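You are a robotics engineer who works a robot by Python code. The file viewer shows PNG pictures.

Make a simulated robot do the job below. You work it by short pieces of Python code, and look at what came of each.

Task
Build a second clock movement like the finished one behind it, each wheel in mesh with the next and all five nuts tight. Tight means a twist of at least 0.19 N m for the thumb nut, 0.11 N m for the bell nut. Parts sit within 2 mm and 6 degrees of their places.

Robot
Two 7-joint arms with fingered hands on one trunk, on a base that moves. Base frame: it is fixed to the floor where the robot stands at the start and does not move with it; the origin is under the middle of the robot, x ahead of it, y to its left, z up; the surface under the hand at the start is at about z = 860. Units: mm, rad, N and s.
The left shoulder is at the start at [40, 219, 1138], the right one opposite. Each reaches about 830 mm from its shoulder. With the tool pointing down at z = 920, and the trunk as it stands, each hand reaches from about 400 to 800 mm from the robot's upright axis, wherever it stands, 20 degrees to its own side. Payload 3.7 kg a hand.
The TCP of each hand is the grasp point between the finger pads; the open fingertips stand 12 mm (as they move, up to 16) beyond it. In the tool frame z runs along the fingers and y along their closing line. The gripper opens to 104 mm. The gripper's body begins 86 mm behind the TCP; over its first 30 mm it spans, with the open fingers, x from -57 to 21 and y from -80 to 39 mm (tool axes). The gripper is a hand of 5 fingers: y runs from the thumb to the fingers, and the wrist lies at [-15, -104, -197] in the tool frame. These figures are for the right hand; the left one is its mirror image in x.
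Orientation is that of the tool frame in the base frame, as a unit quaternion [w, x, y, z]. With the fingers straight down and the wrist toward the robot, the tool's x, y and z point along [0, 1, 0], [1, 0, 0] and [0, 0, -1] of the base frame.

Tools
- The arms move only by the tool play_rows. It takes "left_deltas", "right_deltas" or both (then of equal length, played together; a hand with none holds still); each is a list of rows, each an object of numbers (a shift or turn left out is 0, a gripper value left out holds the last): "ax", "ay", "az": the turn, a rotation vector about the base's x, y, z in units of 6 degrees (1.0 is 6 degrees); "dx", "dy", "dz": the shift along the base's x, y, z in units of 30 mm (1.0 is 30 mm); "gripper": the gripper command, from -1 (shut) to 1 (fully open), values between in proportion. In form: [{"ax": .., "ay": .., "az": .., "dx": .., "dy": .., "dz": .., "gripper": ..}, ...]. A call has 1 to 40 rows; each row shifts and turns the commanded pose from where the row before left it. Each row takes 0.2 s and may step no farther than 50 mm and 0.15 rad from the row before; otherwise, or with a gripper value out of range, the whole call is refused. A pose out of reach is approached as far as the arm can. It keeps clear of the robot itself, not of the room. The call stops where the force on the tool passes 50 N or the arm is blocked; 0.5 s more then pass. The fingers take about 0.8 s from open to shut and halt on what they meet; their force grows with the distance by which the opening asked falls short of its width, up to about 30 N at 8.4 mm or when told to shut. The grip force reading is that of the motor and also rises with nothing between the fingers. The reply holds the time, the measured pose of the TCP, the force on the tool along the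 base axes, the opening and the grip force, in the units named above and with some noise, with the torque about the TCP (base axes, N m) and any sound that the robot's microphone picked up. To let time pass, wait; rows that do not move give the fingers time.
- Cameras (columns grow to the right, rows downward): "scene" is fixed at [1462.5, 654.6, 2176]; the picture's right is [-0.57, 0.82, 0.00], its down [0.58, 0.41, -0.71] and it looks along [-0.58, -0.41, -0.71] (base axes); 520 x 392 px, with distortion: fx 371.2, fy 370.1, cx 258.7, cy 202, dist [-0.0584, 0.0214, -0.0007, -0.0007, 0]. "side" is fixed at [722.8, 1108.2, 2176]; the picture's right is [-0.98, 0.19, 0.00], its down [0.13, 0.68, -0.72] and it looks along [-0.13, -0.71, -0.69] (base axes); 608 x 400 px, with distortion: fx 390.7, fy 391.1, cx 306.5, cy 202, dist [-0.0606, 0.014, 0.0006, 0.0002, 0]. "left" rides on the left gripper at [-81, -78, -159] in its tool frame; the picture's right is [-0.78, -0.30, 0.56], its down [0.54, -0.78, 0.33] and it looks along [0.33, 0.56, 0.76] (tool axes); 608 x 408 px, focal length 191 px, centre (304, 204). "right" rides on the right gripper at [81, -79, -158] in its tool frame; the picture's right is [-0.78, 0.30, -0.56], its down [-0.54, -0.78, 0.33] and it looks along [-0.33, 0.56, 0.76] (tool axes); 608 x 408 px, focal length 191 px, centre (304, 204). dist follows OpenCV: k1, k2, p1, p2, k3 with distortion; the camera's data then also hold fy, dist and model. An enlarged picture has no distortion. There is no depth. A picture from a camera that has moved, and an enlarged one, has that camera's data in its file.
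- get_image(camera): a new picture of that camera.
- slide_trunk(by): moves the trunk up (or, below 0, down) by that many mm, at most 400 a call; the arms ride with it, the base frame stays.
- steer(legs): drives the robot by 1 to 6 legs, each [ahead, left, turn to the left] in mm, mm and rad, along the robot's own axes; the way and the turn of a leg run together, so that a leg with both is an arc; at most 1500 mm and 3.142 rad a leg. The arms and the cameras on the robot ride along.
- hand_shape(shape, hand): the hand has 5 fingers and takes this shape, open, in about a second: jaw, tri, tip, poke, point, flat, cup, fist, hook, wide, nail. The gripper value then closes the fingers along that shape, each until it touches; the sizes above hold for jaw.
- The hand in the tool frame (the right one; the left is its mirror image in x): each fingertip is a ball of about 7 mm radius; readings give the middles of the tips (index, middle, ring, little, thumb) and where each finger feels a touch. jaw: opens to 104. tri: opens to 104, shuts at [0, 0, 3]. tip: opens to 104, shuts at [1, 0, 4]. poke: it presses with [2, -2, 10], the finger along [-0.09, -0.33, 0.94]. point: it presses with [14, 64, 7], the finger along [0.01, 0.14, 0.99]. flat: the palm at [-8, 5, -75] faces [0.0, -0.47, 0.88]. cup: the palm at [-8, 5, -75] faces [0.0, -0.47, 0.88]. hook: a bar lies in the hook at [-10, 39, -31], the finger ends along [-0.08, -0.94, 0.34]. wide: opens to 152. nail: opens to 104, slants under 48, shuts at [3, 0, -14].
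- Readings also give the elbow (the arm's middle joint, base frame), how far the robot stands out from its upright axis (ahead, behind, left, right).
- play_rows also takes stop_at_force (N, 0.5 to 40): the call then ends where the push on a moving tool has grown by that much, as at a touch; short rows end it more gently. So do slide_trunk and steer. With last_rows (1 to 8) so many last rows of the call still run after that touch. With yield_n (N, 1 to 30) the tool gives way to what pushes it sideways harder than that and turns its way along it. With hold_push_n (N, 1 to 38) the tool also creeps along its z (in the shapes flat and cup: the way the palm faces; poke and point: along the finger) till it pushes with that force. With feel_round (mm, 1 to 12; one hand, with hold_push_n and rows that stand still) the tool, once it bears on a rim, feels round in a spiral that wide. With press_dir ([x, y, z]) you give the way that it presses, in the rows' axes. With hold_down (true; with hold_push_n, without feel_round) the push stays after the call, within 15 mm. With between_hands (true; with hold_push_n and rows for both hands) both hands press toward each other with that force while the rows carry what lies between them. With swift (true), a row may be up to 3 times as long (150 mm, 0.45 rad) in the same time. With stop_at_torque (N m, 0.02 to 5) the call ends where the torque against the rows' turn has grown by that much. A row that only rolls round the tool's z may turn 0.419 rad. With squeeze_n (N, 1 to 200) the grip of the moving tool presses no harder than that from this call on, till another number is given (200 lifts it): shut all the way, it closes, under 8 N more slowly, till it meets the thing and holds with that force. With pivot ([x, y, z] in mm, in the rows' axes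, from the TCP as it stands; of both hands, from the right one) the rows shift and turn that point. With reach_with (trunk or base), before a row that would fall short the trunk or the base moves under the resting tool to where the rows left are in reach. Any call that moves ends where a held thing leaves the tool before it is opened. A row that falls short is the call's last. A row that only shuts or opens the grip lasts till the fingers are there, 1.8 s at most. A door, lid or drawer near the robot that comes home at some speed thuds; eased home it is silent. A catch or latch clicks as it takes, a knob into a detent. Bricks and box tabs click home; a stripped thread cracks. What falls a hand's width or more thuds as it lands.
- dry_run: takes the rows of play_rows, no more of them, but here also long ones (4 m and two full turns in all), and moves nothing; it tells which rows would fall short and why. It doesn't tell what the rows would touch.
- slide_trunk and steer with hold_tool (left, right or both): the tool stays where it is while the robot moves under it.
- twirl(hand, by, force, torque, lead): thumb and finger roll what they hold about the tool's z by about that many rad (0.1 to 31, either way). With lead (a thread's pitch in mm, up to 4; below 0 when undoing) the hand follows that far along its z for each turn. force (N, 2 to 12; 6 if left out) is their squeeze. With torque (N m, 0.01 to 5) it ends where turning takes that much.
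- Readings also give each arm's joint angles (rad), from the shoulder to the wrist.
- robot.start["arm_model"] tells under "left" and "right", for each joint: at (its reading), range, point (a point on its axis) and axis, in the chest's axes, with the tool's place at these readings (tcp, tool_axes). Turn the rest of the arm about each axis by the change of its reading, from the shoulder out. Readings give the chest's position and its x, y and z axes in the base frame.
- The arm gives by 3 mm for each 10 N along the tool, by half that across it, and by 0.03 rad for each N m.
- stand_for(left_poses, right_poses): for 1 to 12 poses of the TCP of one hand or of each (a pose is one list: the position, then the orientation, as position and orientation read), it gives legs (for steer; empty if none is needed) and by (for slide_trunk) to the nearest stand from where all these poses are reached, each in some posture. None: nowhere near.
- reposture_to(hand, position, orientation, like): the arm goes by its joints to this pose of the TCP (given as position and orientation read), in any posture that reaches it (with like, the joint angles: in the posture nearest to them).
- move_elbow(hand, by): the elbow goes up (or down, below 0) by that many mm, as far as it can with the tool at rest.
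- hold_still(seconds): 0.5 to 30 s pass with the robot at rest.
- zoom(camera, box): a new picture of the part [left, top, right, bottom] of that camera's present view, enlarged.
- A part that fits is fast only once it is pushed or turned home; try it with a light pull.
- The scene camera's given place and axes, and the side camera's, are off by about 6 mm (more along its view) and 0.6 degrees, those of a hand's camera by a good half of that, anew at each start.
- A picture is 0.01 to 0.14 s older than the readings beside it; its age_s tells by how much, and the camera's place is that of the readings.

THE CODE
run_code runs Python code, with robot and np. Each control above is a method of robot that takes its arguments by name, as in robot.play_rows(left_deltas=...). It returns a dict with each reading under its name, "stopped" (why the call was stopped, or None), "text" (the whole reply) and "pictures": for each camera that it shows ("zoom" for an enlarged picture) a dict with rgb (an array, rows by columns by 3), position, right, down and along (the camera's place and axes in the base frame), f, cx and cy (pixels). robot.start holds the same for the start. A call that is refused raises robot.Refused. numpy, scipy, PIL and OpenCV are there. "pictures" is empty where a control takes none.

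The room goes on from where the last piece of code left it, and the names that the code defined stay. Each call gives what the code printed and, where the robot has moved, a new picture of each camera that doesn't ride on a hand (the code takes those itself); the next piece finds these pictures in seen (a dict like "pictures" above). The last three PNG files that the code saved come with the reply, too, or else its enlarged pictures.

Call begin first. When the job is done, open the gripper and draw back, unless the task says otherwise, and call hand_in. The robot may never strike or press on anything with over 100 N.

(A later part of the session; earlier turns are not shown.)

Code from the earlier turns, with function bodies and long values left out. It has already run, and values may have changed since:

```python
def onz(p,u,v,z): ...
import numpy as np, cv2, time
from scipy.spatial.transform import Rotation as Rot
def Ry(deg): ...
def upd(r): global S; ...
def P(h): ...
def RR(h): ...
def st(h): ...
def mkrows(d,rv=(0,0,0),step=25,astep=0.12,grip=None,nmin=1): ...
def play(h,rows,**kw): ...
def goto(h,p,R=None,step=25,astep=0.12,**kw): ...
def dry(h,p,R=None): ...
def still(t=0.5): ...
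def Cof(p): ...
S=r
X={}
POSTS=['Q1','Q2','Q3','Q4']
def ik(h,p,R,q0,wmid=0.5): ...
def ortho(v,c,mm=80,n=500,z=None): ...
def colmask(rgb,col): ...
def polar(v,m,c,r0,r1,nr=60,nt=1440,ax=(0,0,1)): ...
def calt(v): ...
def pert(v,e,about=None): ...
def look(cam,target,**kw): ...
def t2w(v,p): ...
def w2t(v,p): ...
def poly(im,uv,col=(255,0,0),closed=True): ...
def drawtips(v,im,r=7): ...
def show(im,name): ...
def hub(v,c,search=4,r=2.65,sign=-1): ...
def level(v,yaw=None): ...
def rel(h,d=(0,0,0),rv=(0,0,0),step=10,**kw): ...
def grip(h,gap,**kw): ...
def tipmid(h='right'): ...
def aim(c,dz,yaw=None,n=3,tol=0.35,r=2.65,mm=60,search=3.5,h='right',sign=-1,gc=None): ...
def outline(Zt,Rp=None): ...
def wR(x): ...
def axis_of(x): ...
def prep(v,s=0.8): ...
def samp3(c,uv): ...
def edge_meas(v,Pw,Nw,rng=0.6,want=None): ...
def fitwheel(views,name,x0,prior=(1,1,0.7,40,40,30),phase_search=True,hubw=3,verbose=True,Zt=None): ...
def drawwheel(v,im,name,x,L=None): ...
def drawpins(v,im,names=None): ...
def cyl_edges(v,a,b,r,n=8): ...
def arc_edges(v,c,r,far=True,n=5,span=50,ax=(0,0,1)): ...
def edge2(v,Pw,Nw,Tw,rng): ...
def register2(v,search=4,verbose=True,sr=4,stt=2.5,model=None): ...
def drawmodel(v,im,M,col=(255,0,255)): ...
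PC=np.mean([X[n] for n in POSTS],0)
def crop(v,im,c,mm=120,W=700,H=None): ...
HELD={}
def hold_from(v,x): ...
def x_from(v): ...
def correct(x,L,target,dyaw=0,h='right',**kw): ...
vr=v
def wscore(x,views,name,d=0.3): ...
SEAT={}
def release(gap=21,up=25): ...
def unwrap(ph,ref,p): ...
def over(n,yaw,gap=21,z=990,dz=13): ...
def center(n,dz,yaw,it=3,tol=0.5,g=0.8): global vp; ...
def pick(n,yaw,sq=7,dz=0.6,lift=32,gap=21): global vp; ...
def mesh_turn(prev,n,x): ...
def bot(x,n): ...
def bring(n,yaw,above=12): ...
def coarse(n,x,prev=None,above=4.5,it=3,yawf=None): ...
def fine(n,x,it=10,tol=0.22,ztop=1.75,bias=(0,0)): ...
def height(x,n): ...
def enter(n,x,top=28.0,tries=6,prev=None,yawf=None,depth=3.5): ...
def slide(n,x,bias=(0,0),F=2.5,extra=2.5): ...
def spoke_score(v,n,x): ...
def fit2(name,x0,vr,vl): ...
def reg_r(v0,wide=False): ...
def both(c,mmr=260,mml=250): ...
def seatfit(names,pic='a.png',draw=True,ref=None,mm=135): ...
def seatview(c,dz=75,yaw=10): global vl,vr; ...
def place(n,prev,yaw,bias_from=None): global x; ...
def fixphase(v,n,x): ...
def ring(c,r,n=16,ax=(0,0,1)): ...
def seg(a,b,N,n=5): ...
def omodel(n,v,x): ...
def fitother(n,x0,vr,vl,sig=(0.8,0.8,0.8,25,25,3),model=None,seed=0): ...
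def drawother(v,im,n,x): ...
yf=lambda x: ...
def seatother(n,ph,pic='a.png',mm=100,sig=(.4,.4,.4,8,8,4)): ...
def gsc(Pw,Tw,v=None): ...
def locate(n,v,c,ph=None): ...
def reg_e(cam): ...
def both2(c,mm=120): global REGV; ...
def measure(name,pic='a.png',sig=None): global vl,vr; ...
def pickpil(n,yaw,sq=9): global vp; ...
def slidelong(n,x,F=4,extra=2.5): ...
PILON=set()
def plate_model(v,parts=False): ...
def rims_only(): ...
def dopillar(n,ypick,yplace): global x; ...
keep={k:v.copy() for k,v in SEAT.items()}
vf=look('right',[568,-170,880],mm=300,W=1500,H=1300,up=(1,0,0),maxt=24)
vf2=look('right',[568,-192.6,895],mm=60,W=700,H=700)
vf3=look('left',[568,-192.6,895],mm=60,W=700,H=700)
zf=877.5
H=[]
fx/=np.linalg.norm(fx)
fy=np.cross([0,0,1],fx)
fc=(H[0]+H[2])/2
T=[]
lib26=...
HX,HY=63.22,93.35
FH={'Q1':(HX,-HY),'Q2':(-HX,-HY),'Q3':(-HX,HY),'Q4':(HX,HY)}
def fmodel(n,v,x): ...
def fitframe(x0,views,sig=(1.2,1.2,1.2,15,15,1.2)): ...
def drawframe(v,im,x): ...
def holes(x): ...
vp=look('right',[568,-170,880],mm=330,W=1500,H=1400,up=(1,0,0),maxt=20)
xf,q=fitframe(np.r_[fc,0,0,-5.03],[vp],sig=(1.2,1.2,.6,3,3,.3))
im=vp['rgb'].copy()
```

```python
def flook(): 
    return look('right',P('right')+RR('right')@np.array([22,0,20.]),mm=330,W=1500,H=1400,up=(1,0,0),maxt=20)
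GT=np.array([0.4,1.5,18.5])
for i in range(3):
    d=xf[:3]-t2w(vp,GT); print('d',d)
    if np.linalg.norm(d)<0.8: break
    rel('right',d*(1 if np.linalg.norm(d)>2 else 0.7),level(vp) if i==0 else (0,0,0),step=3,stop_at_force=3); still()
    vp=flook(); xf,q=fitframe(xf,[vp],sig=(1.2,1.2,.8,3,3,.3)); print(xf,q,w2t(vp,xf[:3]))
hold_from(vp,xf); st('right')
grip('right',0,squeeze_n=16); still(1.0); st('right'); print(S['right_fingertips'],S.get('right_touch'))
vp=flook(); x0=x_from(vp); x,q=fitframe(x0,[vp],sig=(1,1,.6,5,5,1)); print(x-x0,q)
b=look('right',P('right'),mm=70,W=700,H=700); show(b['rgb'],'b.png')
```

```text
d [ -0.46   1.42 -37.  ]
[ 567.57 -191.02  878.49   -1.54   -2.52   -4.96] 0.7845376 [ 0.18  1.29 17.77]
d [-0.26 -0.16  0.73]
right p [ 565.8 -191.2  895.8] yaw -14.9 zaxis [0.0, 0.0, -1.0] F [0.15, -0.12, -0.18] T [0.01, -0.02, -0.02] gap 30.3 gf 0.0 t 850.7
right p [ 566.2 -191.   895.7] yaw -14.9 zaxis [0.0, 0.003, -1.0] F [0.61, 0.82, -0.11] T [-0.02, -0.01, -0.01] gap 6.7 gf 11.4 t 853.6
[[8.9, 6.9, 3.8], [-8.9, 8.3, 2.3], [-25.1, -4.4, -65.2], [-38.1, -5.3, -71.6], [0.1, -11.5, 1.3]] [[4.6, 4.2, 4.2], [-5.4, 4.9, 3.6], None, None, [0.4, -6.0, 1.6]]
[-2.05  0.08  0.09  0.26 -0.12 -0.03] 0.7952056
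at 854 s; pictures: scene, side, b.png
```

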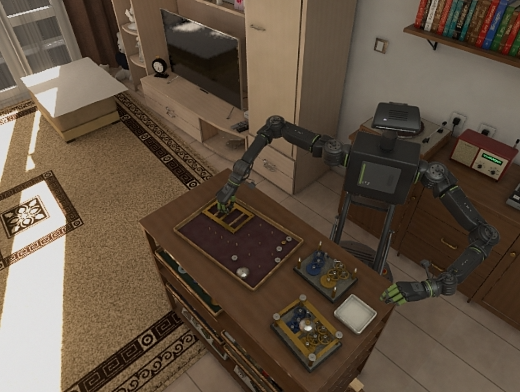

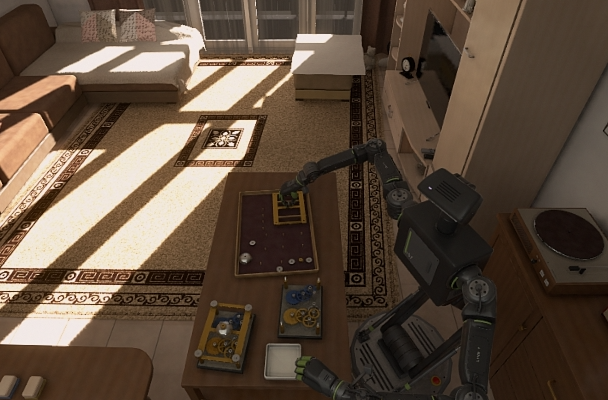

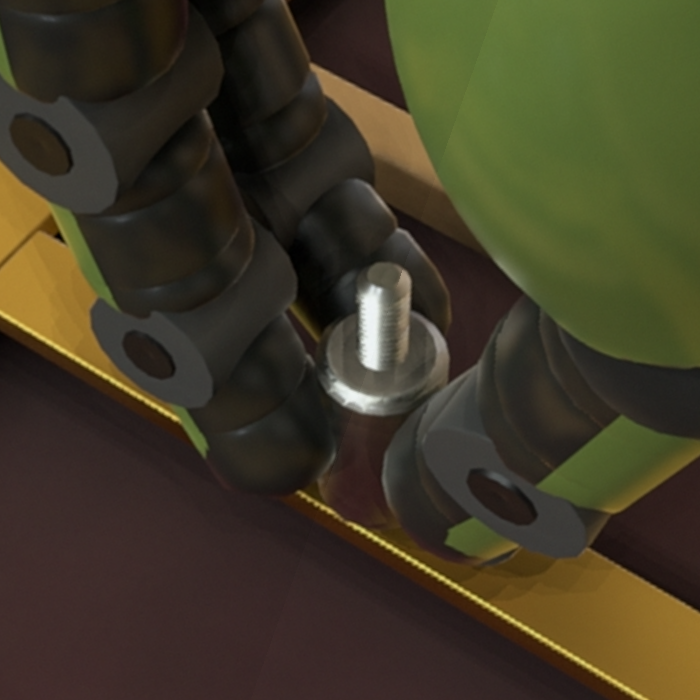

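```python
src={}
order=['lib.py']+['lib%d.py'%i for i in range(2,27)]
import ast
for f in order:
    t=open(f).read()
    try: tr=ast.parse(t)
    except Exception as e: print(f,e);continue
    for nd in tr.body:
        if isinstance(nd,ast.FunctionDef): src[nd.name]=(f,ast.get_source_segment(t,nd))
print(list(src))
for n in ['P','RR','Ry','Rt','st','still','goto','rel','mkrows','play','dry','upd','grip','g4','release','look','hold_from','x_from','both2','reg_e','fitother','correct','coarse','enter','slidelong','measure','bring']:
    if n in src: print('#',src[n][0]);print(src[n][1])
```

```text
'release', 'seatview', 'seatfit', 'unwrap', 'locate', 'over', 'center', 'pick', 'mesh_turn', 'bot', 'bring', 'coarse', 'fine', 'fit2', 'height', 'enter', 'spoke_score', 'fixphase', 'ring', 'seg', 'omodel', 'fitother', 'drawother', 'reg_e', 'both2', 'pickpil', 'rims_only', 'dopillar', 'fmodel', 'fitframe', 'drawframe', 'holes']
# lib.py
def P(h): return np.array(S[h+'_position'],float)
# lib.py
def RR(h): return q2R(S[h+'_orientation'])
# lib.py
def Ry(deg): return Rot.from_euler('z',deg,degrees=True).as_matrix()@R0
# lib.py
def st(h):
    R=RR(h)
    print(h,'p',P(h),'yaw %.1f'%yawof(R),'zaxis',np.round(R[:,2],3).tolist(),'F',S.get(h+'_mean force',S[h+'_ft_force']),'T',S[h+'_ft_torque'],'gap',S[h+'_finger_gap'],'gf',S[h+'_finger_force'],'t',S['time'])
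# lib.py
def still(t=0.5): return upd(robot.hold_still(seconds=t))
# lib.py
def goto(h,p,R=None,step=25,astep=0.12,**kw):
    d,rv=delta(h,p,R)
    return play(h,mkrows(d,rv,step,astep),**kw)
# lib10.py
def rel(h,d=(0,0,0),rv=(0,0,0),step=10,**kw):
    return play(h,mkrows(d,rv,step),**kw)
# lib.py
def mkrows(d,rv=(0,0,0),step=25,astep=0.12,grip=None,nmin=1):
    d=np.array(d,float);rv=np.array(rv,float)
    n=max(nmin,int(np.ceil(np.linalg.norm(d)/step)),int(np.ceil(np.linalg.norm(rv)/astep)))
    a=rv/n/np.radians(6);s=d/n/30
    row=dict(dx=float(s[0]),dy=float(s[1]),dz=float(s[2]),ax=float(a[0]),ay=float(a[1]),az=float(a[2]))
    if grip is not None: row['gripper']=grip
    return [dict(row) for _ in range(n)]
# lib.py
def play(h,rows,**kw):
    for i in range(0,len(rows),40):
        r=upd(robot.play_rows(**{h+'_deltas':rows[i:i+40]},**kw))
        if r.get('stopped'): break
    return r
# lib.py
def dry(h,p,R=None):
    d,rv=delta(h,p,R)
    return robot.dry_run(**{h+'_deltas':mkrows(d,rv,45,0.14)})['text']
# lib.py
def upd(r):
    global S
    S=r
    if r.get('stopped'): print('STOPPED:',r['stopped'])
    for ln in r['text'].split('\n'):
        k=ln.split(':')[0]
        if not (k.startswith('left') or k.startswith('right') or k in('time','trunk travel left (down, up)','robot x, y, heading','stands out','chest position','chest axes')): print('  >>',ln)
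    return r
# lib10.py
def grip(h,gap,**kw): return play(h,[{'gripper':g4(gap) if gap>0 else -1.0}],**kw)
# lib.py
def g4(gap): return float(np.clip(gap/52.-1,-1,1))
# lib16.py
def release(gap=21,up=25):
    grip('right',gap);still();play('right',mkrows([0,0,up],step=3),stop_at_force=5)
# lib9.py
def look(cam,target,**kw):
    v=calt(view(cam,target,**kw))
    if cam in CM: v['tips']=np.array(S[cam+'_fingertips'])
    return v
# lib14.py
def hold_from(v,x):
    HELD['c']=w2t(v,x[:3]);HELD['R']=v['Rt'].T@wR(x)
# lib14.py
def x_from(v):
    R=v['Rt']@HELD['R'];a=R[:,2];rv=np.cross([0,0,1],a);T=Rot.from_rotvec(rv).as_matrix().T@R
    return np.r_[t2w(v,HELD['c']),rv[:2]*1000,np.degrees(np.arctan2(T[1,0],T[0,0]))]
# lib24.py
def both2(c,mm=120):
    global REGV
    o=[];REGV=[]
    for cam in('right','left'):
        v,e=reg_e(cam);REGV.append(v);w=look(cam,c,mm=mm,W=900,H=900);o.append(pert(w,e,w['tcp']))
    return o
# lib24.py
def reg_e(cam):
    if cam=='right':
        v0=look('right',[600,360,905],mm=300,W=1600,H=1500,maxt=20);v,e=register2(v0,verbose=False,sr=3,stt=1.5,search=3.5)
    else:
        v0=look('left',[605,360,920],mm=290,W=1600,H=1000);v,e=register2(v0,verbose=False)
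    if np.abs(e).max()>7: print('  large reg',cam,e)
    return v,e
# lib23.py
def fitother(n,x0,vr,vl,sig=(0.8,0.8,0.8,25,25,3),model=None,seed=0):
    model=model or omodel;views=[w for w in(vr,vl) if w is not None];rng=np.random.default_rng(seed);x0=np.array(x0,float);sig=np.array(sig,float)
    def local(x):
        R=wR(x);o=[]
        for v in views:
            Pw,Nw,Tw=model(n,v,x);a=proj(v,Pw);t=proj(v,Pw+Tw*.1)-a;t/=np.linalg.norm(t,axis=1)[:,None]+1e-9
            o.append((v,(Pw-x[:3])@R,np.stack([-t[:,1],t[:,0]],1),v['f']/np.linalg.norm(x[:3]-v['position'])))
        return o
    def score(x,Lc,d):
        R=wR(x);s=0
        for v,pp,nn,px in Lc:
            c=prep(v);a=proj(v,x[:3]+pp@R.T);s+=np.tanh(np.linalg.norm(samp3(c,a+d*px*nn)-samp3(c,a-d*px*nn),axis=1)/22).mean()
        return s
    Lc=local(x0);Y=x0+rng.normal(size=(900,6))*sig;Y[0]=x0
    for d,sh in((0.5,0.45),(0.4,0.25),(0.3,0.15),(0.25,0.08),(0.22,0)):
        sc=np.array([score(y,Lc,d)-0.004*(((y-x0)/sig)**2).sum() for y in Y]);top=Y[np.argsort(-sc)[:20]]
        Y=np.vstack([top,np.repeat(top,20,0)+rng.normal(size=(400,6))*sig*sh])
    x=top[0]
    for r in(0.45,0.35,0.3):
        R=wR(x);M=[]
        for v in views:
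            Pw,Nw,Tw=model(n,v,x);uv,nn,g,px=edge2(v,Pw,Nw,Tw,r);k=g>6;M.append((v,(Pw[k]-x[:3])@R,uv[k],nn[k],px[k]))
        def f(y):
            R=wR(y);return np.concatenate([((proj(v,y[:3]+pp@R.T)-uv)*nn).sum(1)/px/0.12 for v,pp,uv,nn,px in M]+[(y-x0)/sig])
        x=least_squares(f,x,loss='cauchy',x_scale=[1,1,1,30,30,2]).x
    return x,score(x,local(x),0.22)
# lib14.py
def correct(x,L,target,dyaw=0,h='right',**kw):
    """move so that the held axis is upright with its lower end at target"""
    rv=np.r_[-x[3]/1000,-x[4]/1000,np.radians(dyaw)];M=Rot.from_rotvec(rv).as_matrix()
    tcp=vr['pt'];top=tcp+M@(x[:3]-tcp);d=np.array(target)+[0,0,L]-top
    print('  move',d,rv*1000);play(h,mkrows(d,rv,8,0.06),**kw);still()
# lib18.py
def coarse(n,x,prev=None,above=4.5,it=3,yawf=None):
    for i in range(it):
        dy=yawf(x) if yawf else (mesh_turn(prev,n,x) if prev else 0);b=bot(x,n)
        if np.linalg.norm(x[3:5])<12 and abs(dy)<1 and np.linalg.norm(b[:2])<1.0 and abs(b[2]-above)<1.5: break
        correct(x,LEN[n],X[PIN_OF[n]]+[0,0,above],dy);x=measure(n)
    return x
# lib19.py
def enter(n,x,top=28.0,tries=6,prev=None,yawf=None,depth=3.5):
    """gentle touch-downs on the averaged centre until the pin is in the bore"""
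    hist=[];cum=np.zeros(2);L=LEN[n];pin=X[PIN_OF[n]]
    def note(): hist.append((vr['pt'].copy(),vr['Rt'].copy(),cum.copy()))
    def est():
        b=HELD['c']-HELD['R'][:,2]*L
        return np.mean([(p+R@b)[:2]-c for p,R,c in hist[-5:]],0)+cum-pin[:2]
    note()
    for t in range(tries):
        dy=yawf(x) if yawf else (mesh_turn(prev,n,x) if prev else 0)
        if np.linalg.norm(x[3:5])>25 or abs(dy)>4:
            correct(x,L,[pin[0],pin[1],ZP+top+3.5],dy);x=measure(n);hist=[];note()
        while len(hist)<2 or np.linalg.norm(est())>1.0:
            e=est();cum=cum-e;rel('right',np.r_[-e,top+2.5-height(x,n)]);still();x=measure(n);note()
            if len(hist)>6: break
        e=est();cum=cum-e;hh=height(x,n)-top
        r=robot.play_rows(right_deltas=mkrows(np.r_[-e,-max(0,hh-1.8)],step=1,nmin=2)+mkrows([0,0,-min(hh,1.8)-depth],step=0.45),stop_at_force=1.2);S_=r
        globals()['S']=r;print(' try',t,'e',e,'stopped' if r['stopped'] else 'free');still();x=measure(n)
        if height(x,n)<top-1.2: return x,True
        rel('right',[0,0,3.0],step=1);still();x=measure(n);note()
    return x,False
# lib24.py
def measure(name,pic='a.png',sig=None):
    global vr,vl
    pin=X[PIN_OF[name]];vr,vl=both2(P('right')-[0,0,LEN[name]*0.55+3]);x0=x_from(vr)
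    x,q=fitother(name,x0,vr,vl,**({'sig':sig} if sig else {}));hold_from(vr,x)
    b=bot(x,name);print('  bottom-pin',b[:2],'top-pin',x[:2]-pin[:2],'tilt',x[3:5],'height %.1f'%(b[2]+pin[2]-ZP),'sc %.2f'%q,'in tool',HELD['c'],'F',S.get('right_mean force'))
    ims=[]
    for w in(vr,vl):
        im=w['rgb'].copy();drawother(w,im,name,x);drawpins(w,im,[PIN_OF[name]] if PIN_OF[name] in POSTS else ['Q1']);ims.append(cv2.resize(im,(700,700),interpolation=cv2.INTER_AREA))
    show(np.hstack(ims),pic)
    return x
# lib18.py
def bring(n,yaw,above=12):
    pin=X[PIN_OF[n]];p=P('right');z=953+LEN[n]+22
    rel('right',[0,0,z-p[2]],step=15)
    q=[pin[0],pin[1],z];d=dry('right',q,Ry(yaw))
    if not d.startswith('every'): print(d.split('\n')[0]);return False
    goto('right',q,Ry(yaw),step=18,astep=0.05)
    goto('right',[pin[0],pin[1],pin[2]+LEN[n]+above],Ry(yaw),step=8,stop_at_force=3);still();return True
at 854 s; pictures: none, as the robot has not moved
```

```python
hold_from(vp,x);print(HELD)
play('right',mkrows([0,0,6],step=1),stop_at_force=9);still();st('right')
vp=flook();x,q=fitframe(x_from(vp),[vp]);print(x,q,w2t(vp,x[:3]));hold_from(vp,x)
im=vp['rgb'].copy();drawframe(vp,im,x);show(im,'a.png')
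```

```text
{'c': array([-0.26, -0.71, 17.67]), 'R': array([[ 0.17,  0.99,  0.  ],
       [ 0.99, -0.17, -0.  ],
       [-0.  ,  0.  , -1.  ]])}
right p [ 567.  -190.3  901.9] yaw -14.9 zaxis [0.0, 0.003, -1.0] F [0.21, 0.48, -4.05] T [0.04, 0.02, 0.01] gap 6.2 gf 15.9 t 855.4
[ 565.74 -190.01  883.42   -6.      6.01   -3.08] 0.7085732 [ 0.13 -1.42 18.  ]
at 855 s; pictures: scene, side, a.png
```

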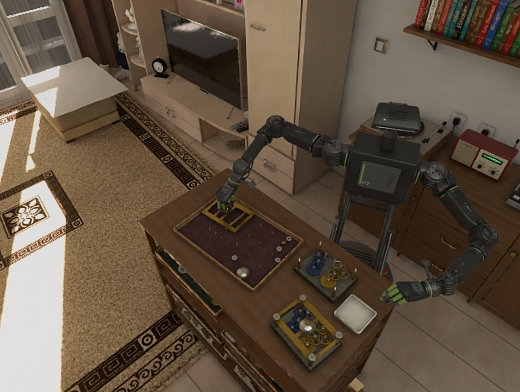

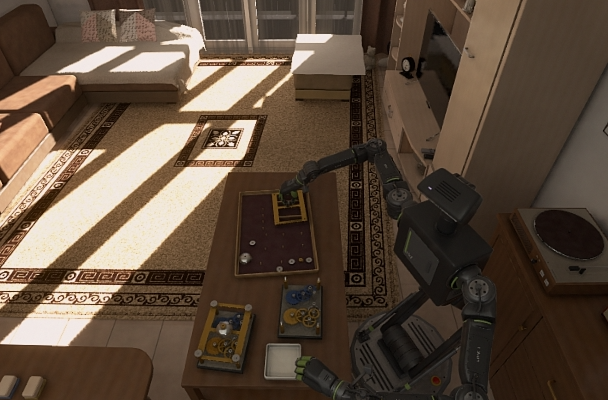

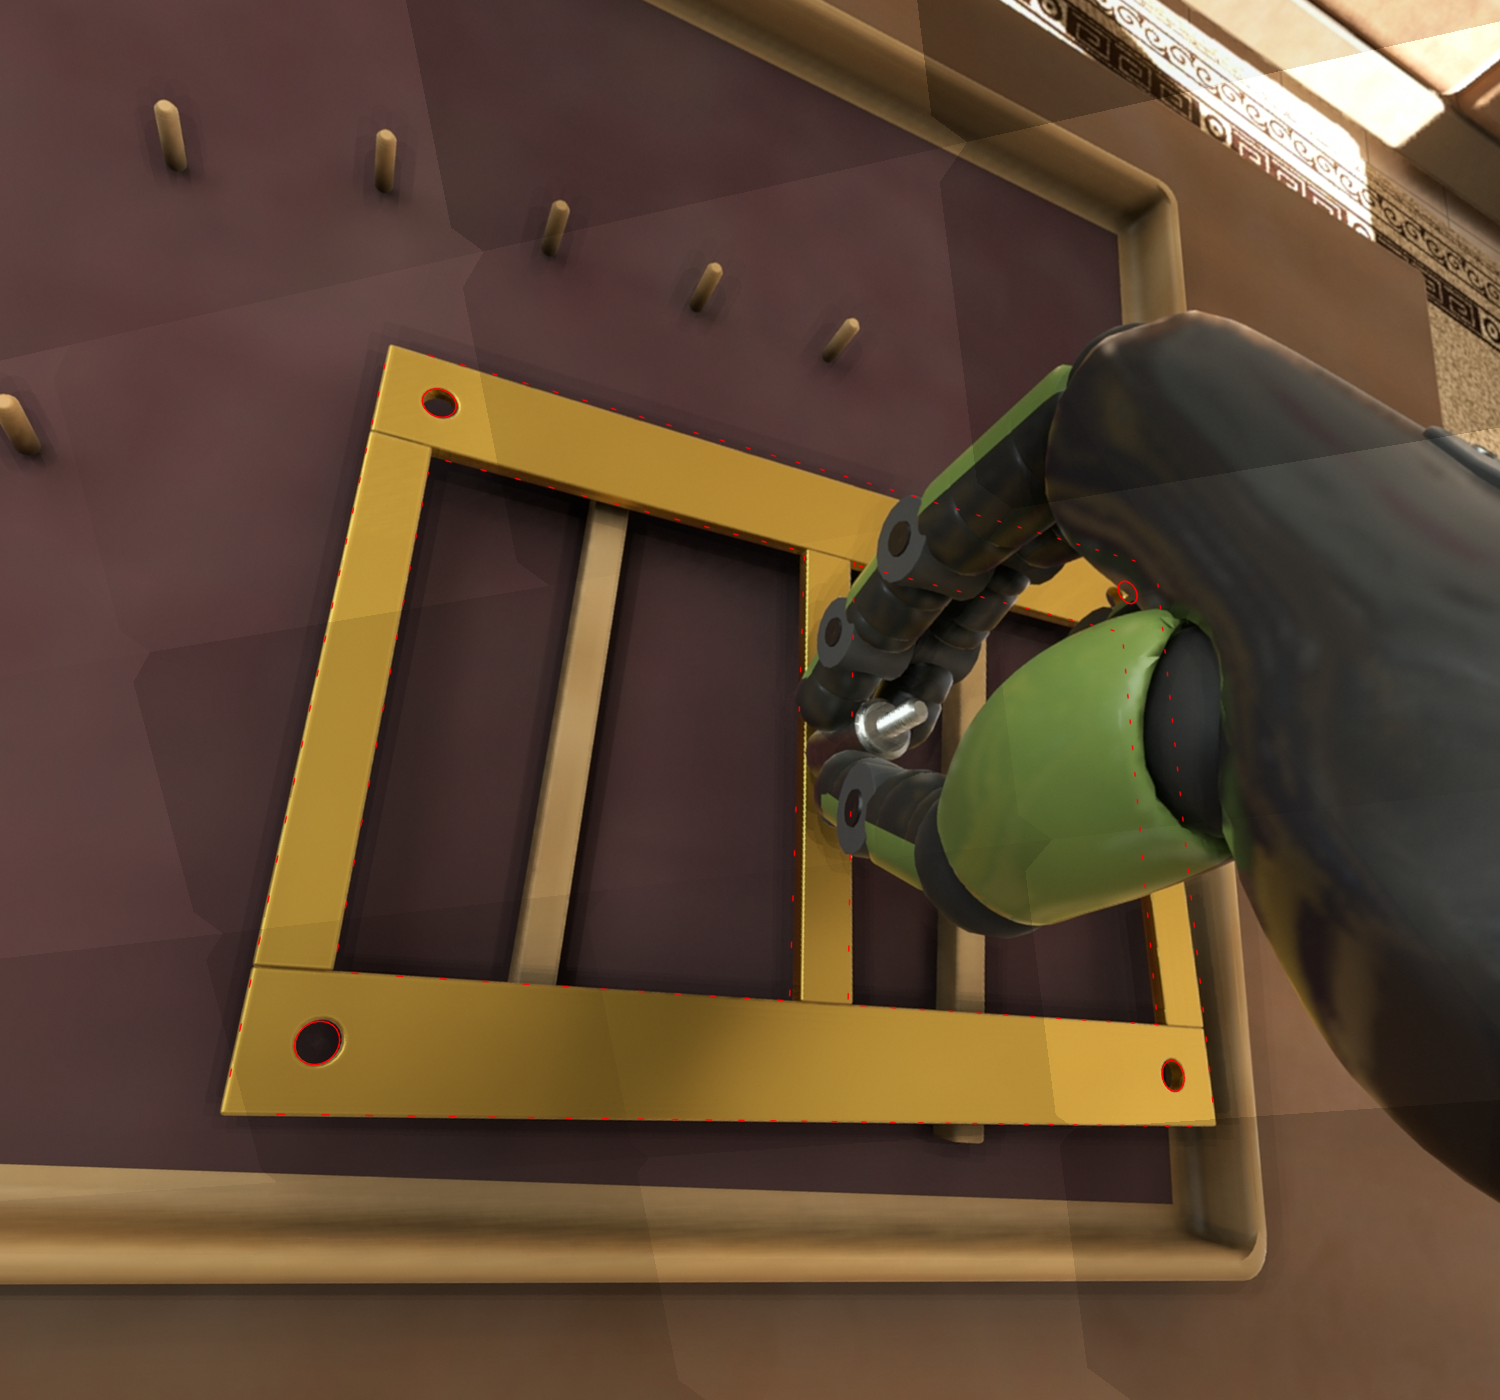

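```python
def bestfit(x0,views,sig=(1.5,1.5,1.5,25,25,1.5),n=3):
    out=[]
    for s in range(n):
        vs=list(views)+[None]
        x1,q=fitother('frame',x0,vs[0],vs[1],sig=sig,model=fmodel,seed=s)
        x1,q=fitother('frame',x1,vs[0],vs[1],sig=np.array(sig)*0.5,model=fmodel,seed=s+10);out.append((q,x1))
    out.sort(key=lambda t:-t[0]);print('  fits',[round(o[0],3) for o in out]);return out[0][1],out[0][0]
x,q=bestfit(x,[vp]);print(x,q,w2t(vp,x[:3]));hold_from(vp,x)
play('right',mkrows([0,0,12],step=2),stop_at_force=9);still();st('right')
vp=flook();x,q=bestfit(x_from(vp),[vp]);print(x,q,w2t(vp,x[:3]));hold_from(vp,x)
print(S['right_fingertips'],S['right_touch'])
im=vp['rgb'].copy();drawframe(vp,im,x);show(im,'a.png')
```

```text
fits [np.float32(0.848), np.float32(0.848), np.float32(0.848)]
[ 565.8  -190.05  883.38   20.09   40.47   -3.09] 0.84765553 [ 0.12 -1.36 18.04]
right p [ 565.9 -190.   915.6] yaw -14.9 zaxis [0.0, 0.003, -1.0] F [-0.11, -0.34, -4.6] T [-0.01, 0.01, 0.01] gap 6.2 gf 16.2 t 857.5
  fits [np.float32(0.834), np.float32(0.834), np.float32(0.833)]
[ 565.52 -190.11  897.79   22.05   40.99   -3.39] 0.83383703 [ 0.16 -1.32 18.05]
[[9.1, 6.2, 4.4], [-7.3, 9.5, 2.5], [-25.1, -3.0, -64.4], [-38.1, -5.3, -71.6], [0.1, -11.5, 1.3]] [[5.1, 4.0, 3.4], [-6.3, 4.9, 5.4], None, None, [-1.0, -5.9, 2.3]]
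at 858 s; pictures: scene, side, a.png
```

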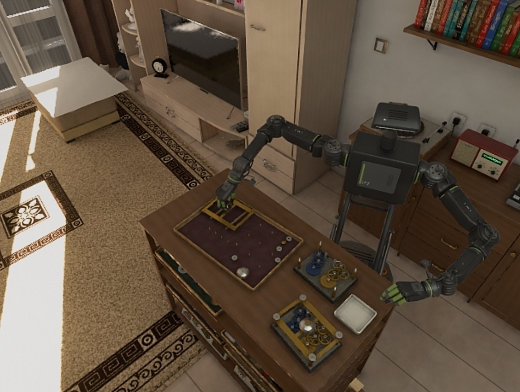

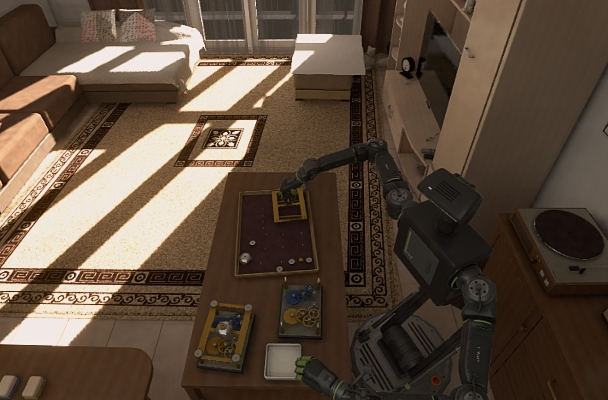

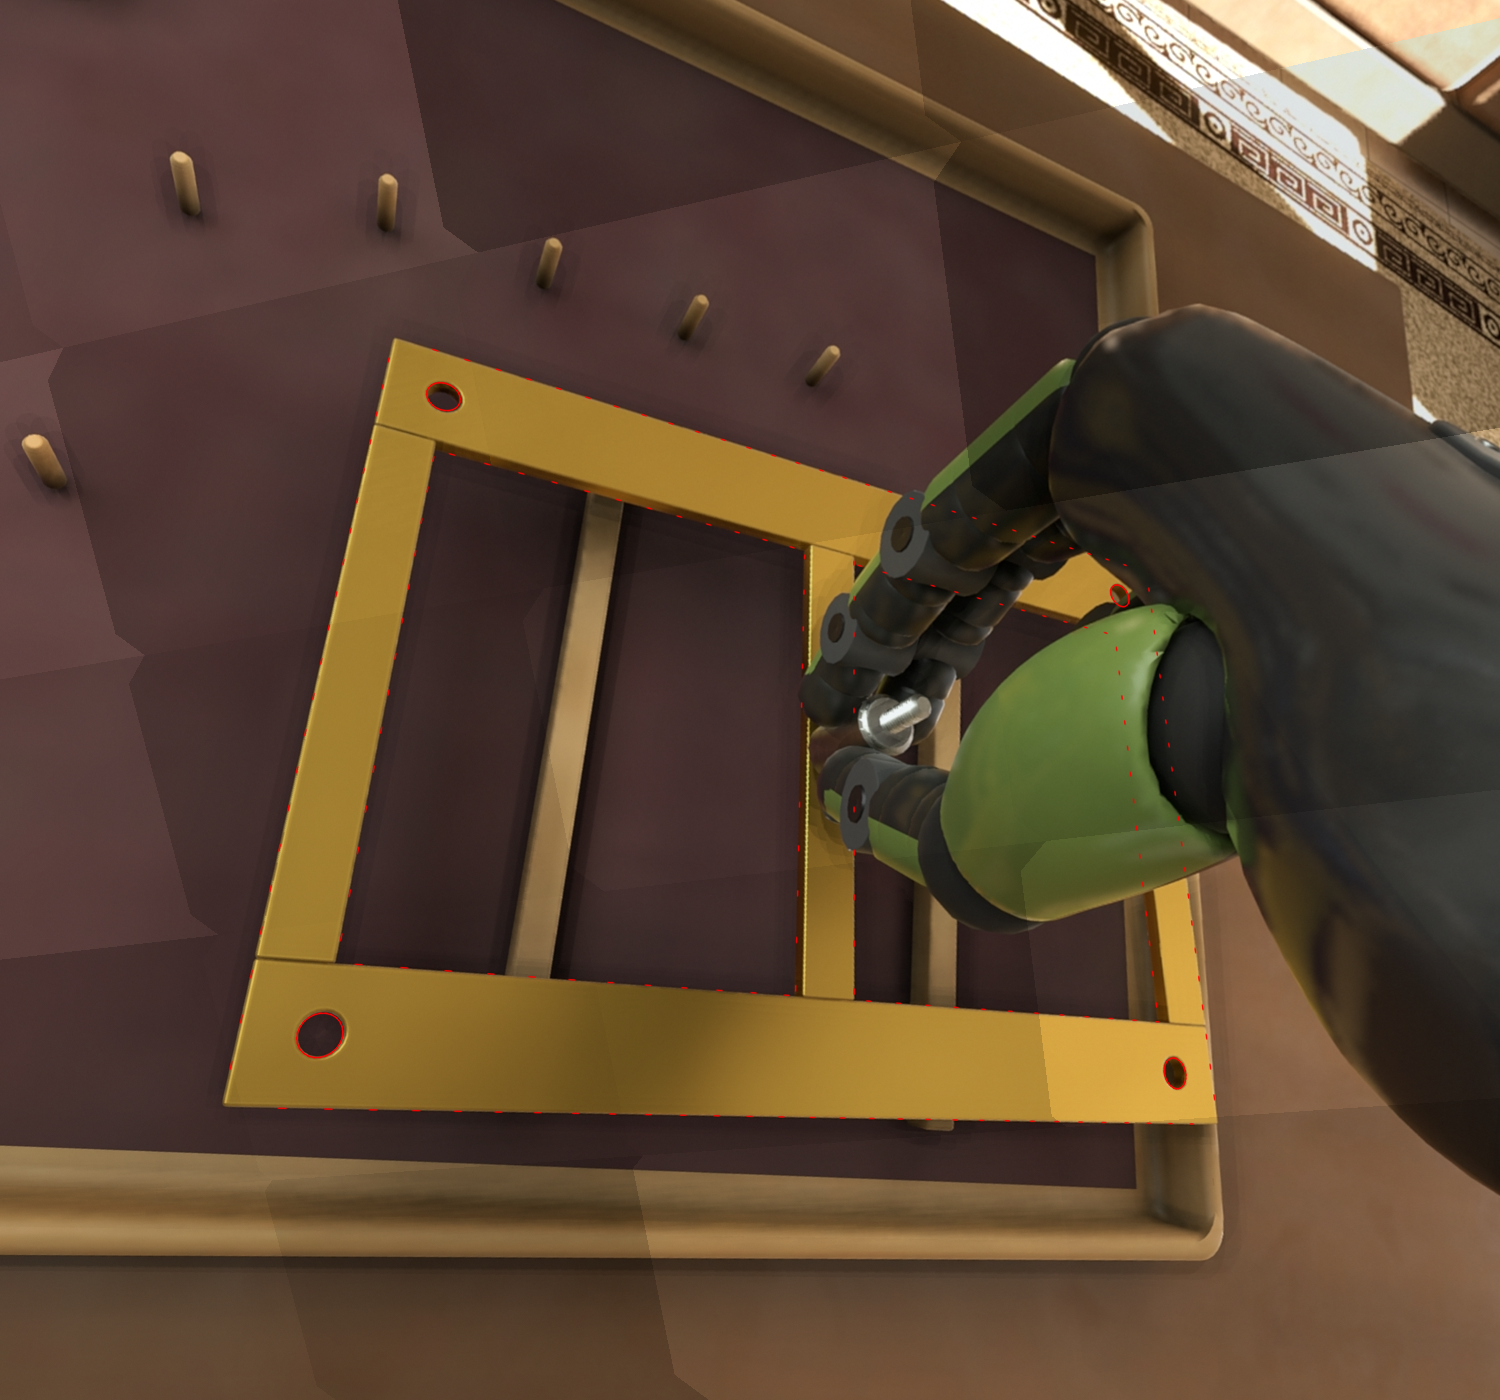

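```python
play('right',mkrows([0,0,40],[-0.022,-0.041,0],step=4),stop_at_force=9)
play('right',mkrows([0,0,55],step=5));still();st('right')
vp=flook();x,q=bestfit(x_from(vp),[vp],n=1);print(x,q,w2t(vp,x[:3]));hold_from(vp,x)
print(S['right_fingertips'],S['right_touch'])
Rg=Rot.from_euler('z',-12.41-x[5],degrees=True).as_matrix()@RR('right')
print(dry('right',[PC[0],PC[1],1012],Rg))
im=vp['rgb'].copy();drawframe(vp,im,x);show(cv2.resize(im,None,fx=.6,fy=.6,interpolation=cv2.INTER_AREA),'a.png')
```

```text
right p [ 566.8 -189.7 1009.8] yaw -14.8 zaxis [0.043, -0.017, -0.999] F [0.19, 0.33, -4.71] T [0.0, -0.01, -0.01] gap 3.6 gf 16.0 t 863.0
  fits [np.float32(0.757)]
[ 564.76 -189.78  990.72   34.24   43.37   -9.65] 0.75695294 [ 1.59 -1.71 18.85]
[[9.4, 5.7, 4.7], [-8.2, 6.8, 2.8], [-25.1, -3.0, -64.4], [-38.1, -5.3, -71.6], [2.2, -9.7, 1.8]] [[5.7, 4.2, 4.3], [-3.4, 5.2, 5.3], None, None, [1.9, -5.4, 1.8]]
every row is in reach
right fingertips at the last pose, as now bent (base frame): [[610.0, 364.0, 1009.0], [605.0, 346.0, 1010.0], [587.0, 335.0, 1078.0], [582.0, 324.0, 1084.0], [592.0, 361.0, 1010.0]]
at 863 s; pictures: scene, side, a.png
```

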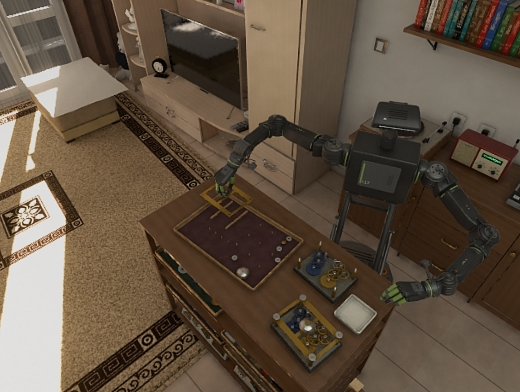

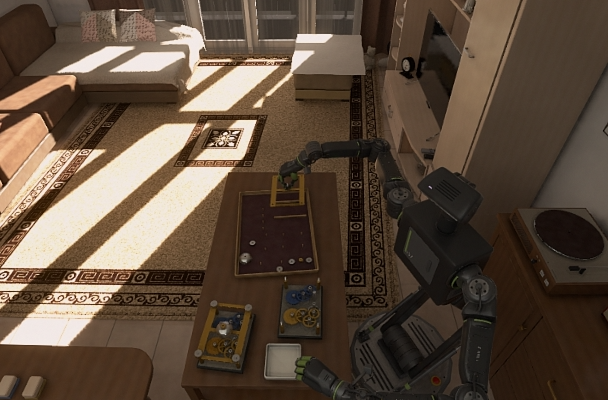

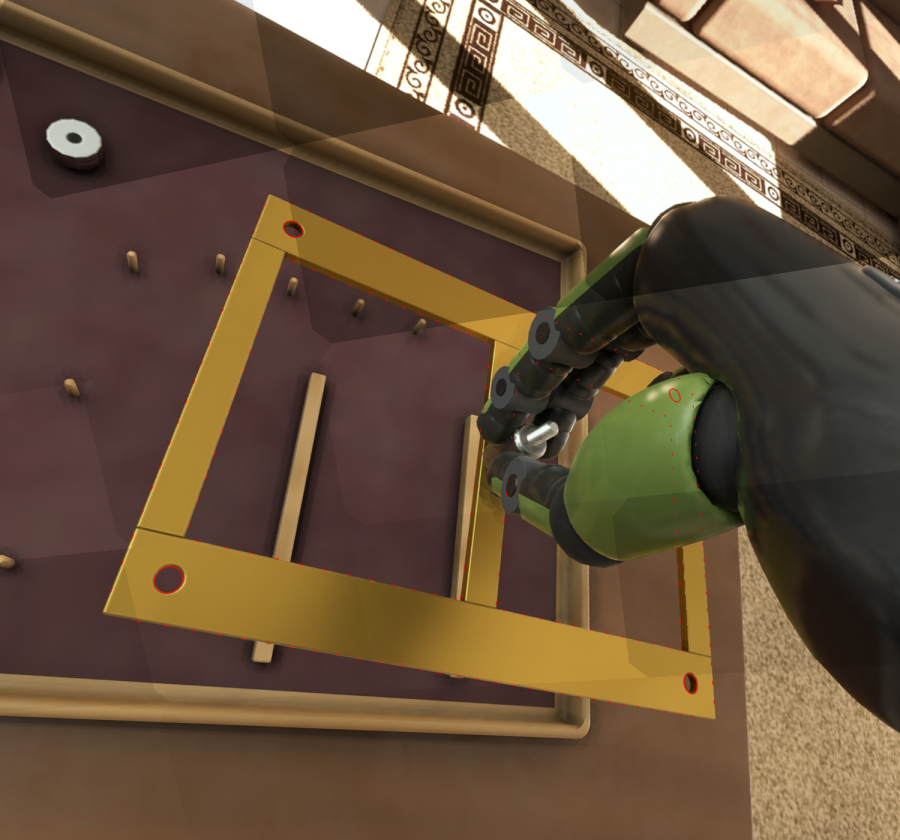

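```python
for i in range(2):
    still(1.0);st('right');print(S['right_fingertips'],S['right_touch'])
    vp=flook();x,q=bestfit(x_from(vp),[vp],n=1);print(x,q,w2t(vp,x[:3]));hold_from(vp,x)
v=look('right',P('right'),mm=70,W=900,H=900,up=(0,0,1),name='a.png')
v=look('left',P('right'),mm=260,W=900,H=600,up=(0,0,1),name='b.png')
```

```text
right p [ 566.8 -189.8 1009.8] yaw -14.8 zaxis [0.043, -0.017, -0.999] F [0.25, 0.01, -4.63] T [-0.03, -0.01, -0.04] gap 3.6 gf 15.7 t 864.0
[[9.4, 5.7, 4.7], [-8.2, 6.8, 2.8], [-25.1, -3.0, -64.4], [-38.1, -5.3, -71.6], [2.2, -9.7, 1.8]] [[5.6, 3.9, 4.3], [-3.4, 4.8, 4.6], None, None, [1.4, -4.4, 2.3]]
  fits [np.float32(0.758)]
[ 564.74 -189.94  990.64   36.31   45.71   -9.67] 0.75820714 [ 1.55 -1.7  18.83]
right p [ 566.8 -189.8 1009.8] yaw -14.8 zaxis [0.043, -0.017, -0.999] F [0.26, -0.02, -4.42] T [-0.02, -0.01, -0.01] gap 3.6 gf 16.1 t 865.0
[[9.4, 5.7, 4.7], [-8.2, 6.8, 2.8], [-25.1, -3.0, -64.4], [-38.1, -5.3, -71.6], [2.2, -9.7, 1.8]] [[6.0, 3.6, 3.4], [-4.4, 5.1, 4.2], None, None, [1.4, -4.9, 2.5]]
  fits [np.float32(0.758)]
[ 564.75 -189.93  990.74   36.36   45.42   -9.66] 0.75765246 [ 1.56 -1.69 18.83]
at 865 s; pictures: scene, side, a.png, b.png
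```

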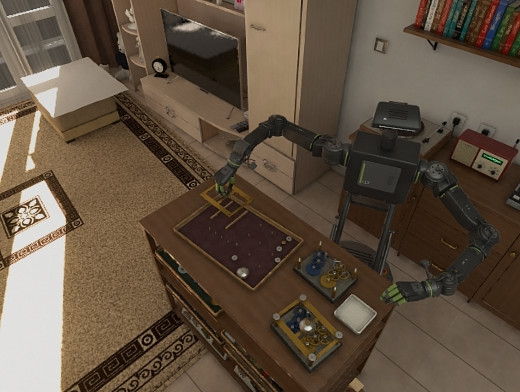

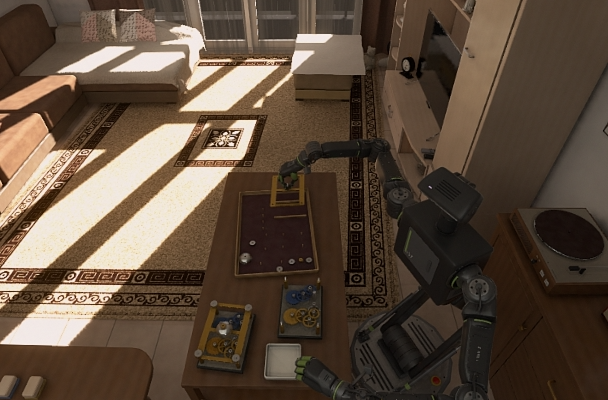

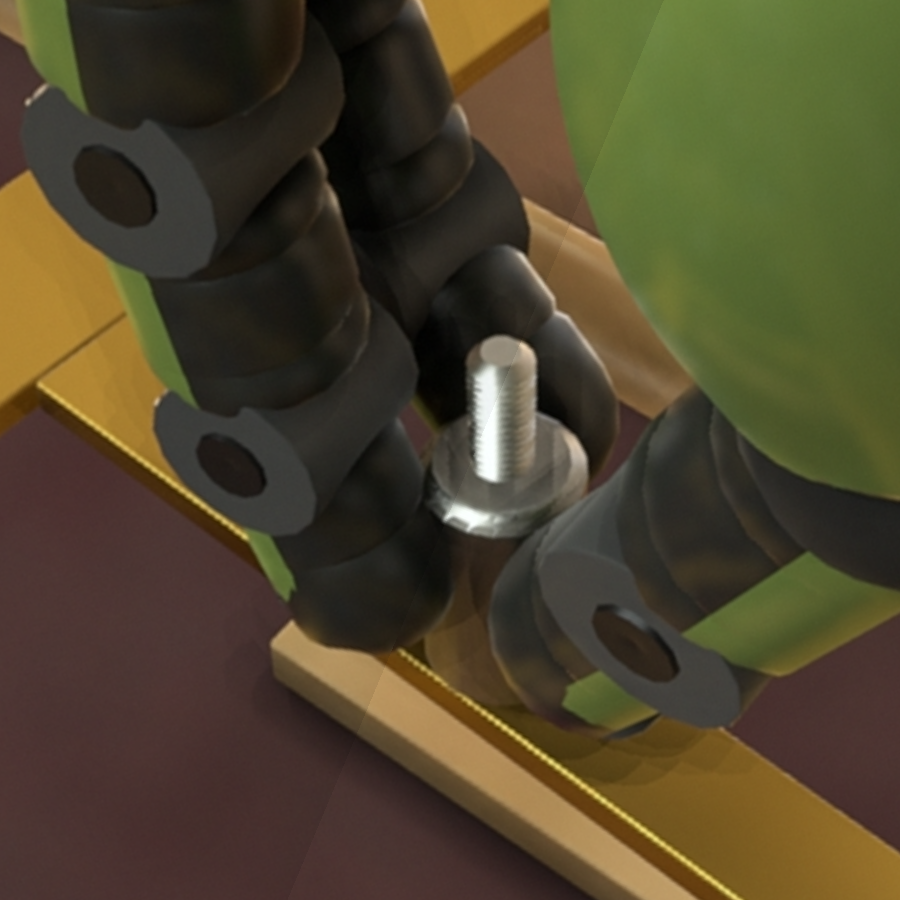

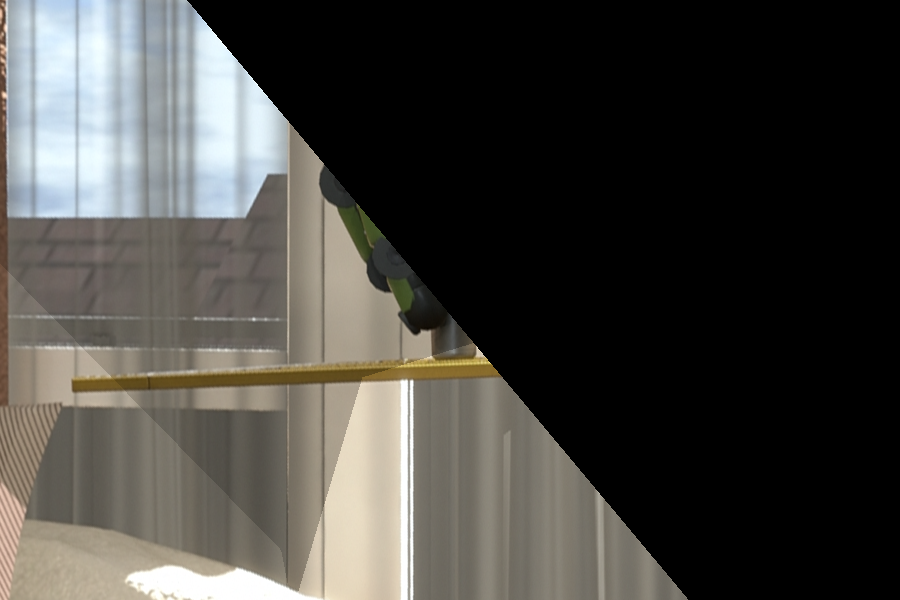

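```python
for i in range(3):
    play('right',mkrows([5,90,0],step=7),stop_at_force=8);still();st('right');print(S['right_fingertips'][0:2],S['right_fingertips'][4])
    vp=flook();x,q=bestfit(x_from(vp),[vp],n=1);c=w2t(vp,x[:3]);print(x,q,c);hold_from(vp,x)
    if c[2]>20.5 or q<0.6: break
im=vp['rgb'].copy();drawframe(vp,im,x);show(cv2.resize(im,None,fx=.6,fy=.6,interpolation=cv2.INTER_AREA),'a.png')
```

```text
right p [ 572.3  -99.4 1010. ] yaw -14.8 zaxis [0.043, -0.02, -0.999] F [0.32, -0.07, -4.69] T [0.01, -0.02, 0.0] gap 2.8 gf 15.7 t 869.8
[[9.4, 5.7, 4.7], [-8.2, 6.8, 2.8]] [2.2, -9.7, 1.8]
  fits [np.float32(0.748)]
[570.69 -98.47 990.75  34.    32.6  -10.17] 0.74827296 [ 1.73 -1.64 18.99]
right p [ 576.8   -9.3 1010.9] yaw -14.8 zaxis [0.043, -0.02, -0.999] F [0.0, 0.09, -4.61] T [0.0, 0.0, 0.01] gap 2.2 gf 15.7 t 874.3
[[9.2, 7.5, 4.2], [-8.8, 6.8, 3.3]] [2.2, -9.7, 1.8]
  fits [np.float32(0.739)]
[576.38  -7.67 991.39  43.07  44.16 -12.98] 0.7388052 [ 1.66 -1.67 19.47]
right p [ 582.5   81.1 1010.5] yaw -14.9 zaxis [0.043, -0.02, -0.999] F [0.21, 0.15, -4.94] T [-0.02, -0.01, 0.02] gap 2.2 gf 16.4 t 879.0
[[9.1, 7.3, 4.9], [-9.2, 7.2, 4.1]] [2.2, -9.7, 1.8]
  fits [np.float32(0.717)]
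[580.35  79.84 990.38  36.87  66.37 -11.83] 0.7166198 [ 1.07 -2.18 19.51]
at 879 s; pictures: scene, side, a.png
```

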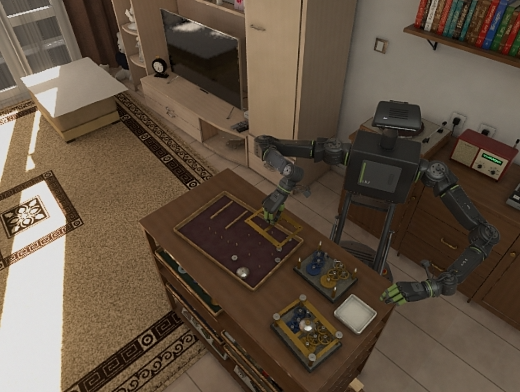

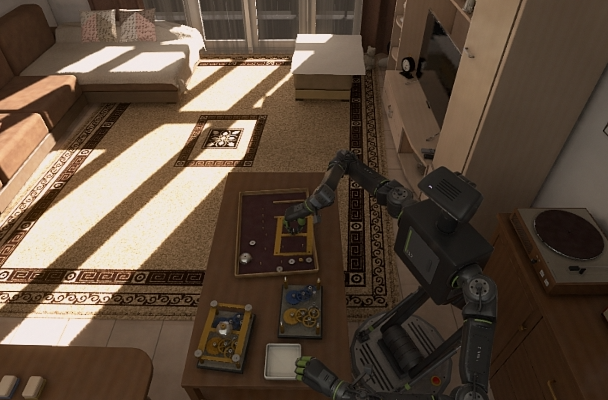

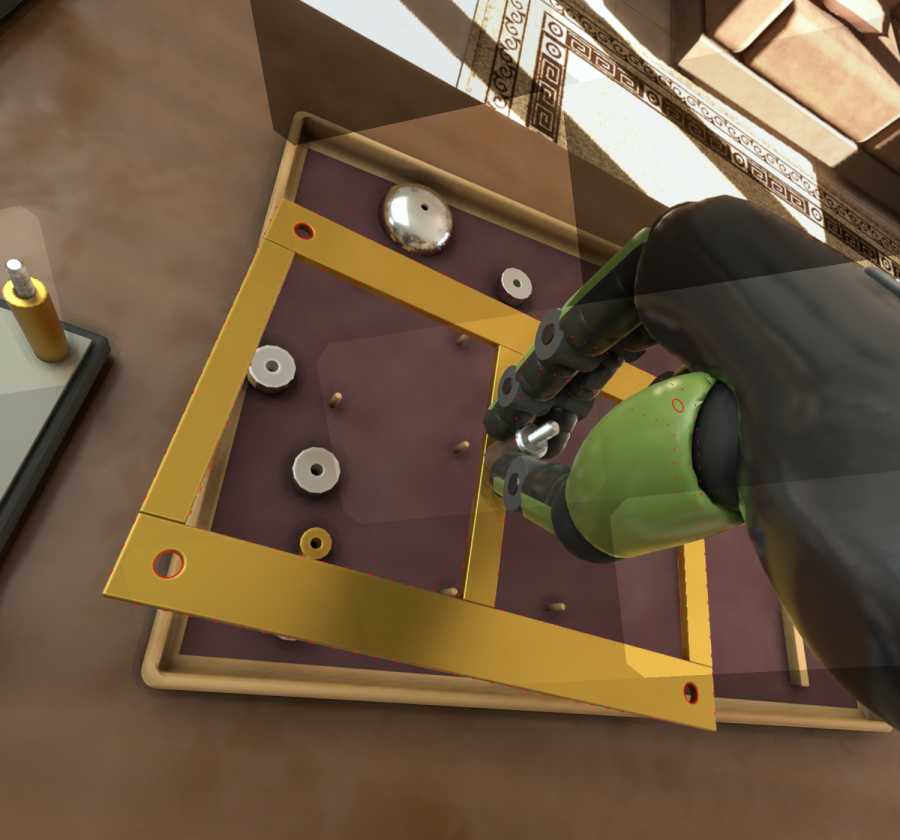

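```python
play('right',mkrows([0,0,0],[-0.04,-0.075,0],astep=0.02));still();st('right')
vp=flook();x,q=bestfit(x_from(vp),[vp],n=1);c=w2t(vp,x[:3]);print(x,q,c);hold_from(vp,x)
if c[2]<21 and q>0.6:
    d=np.r_[PC[:2]-x[:2],0]
    play('right',mkrows(d,step=9),stop_at_force=8);still();st('right');print(S['right_fingertips'][0:2],S['right_fingertips'][4])
    vp=flook();x,q=bestfit(x_from(vp),[vp],n=2);c=w2t(vp,x[:3]);print(x,q,c);hold_from(vp,x)
im=vp['rgb'].copy();drawframe(vp,im,x);drawpins(vp,im,POSTS);show(im,'a.png')
```

```text
right p [ 582.5   80.6 1010.1] yaw -14.7 zaxis [0.114, -0.066, -0.991] F [-0.07, 0.09, -4.05] T [-0.01, -0.01, -0.02] gap 2.2 gf 16.8 t 880.7
  fits [np.float32(0.725)]
[582.7   79.3  990.44 -11.15  -2.87 -11.89] 0.72548693 [ 0.98 -2.28 19.52]
right p [ 601.2  355.4 1010.1] yaw -14.9 zaxis [0.117, -0.066, -0.991] F [-0.33, 0.03, -4.73] T [-0.02, 0.01, 0.02] gap 2.5 gf 15.9 t 893.4
[[9.6, 5.8, 3.0], [-9.2, 7.2, 4.1]] [2.2, -9.7, 1.8]
  fits [np.float32(0.712), np.float32(0.711)]
[600.95 354.38 989.69  -8.56  10.01 -12.29] 0.71180934 [ 1.05 -2.07 19.6 ]
at 893 s; pictures: scene, side, a.png
```

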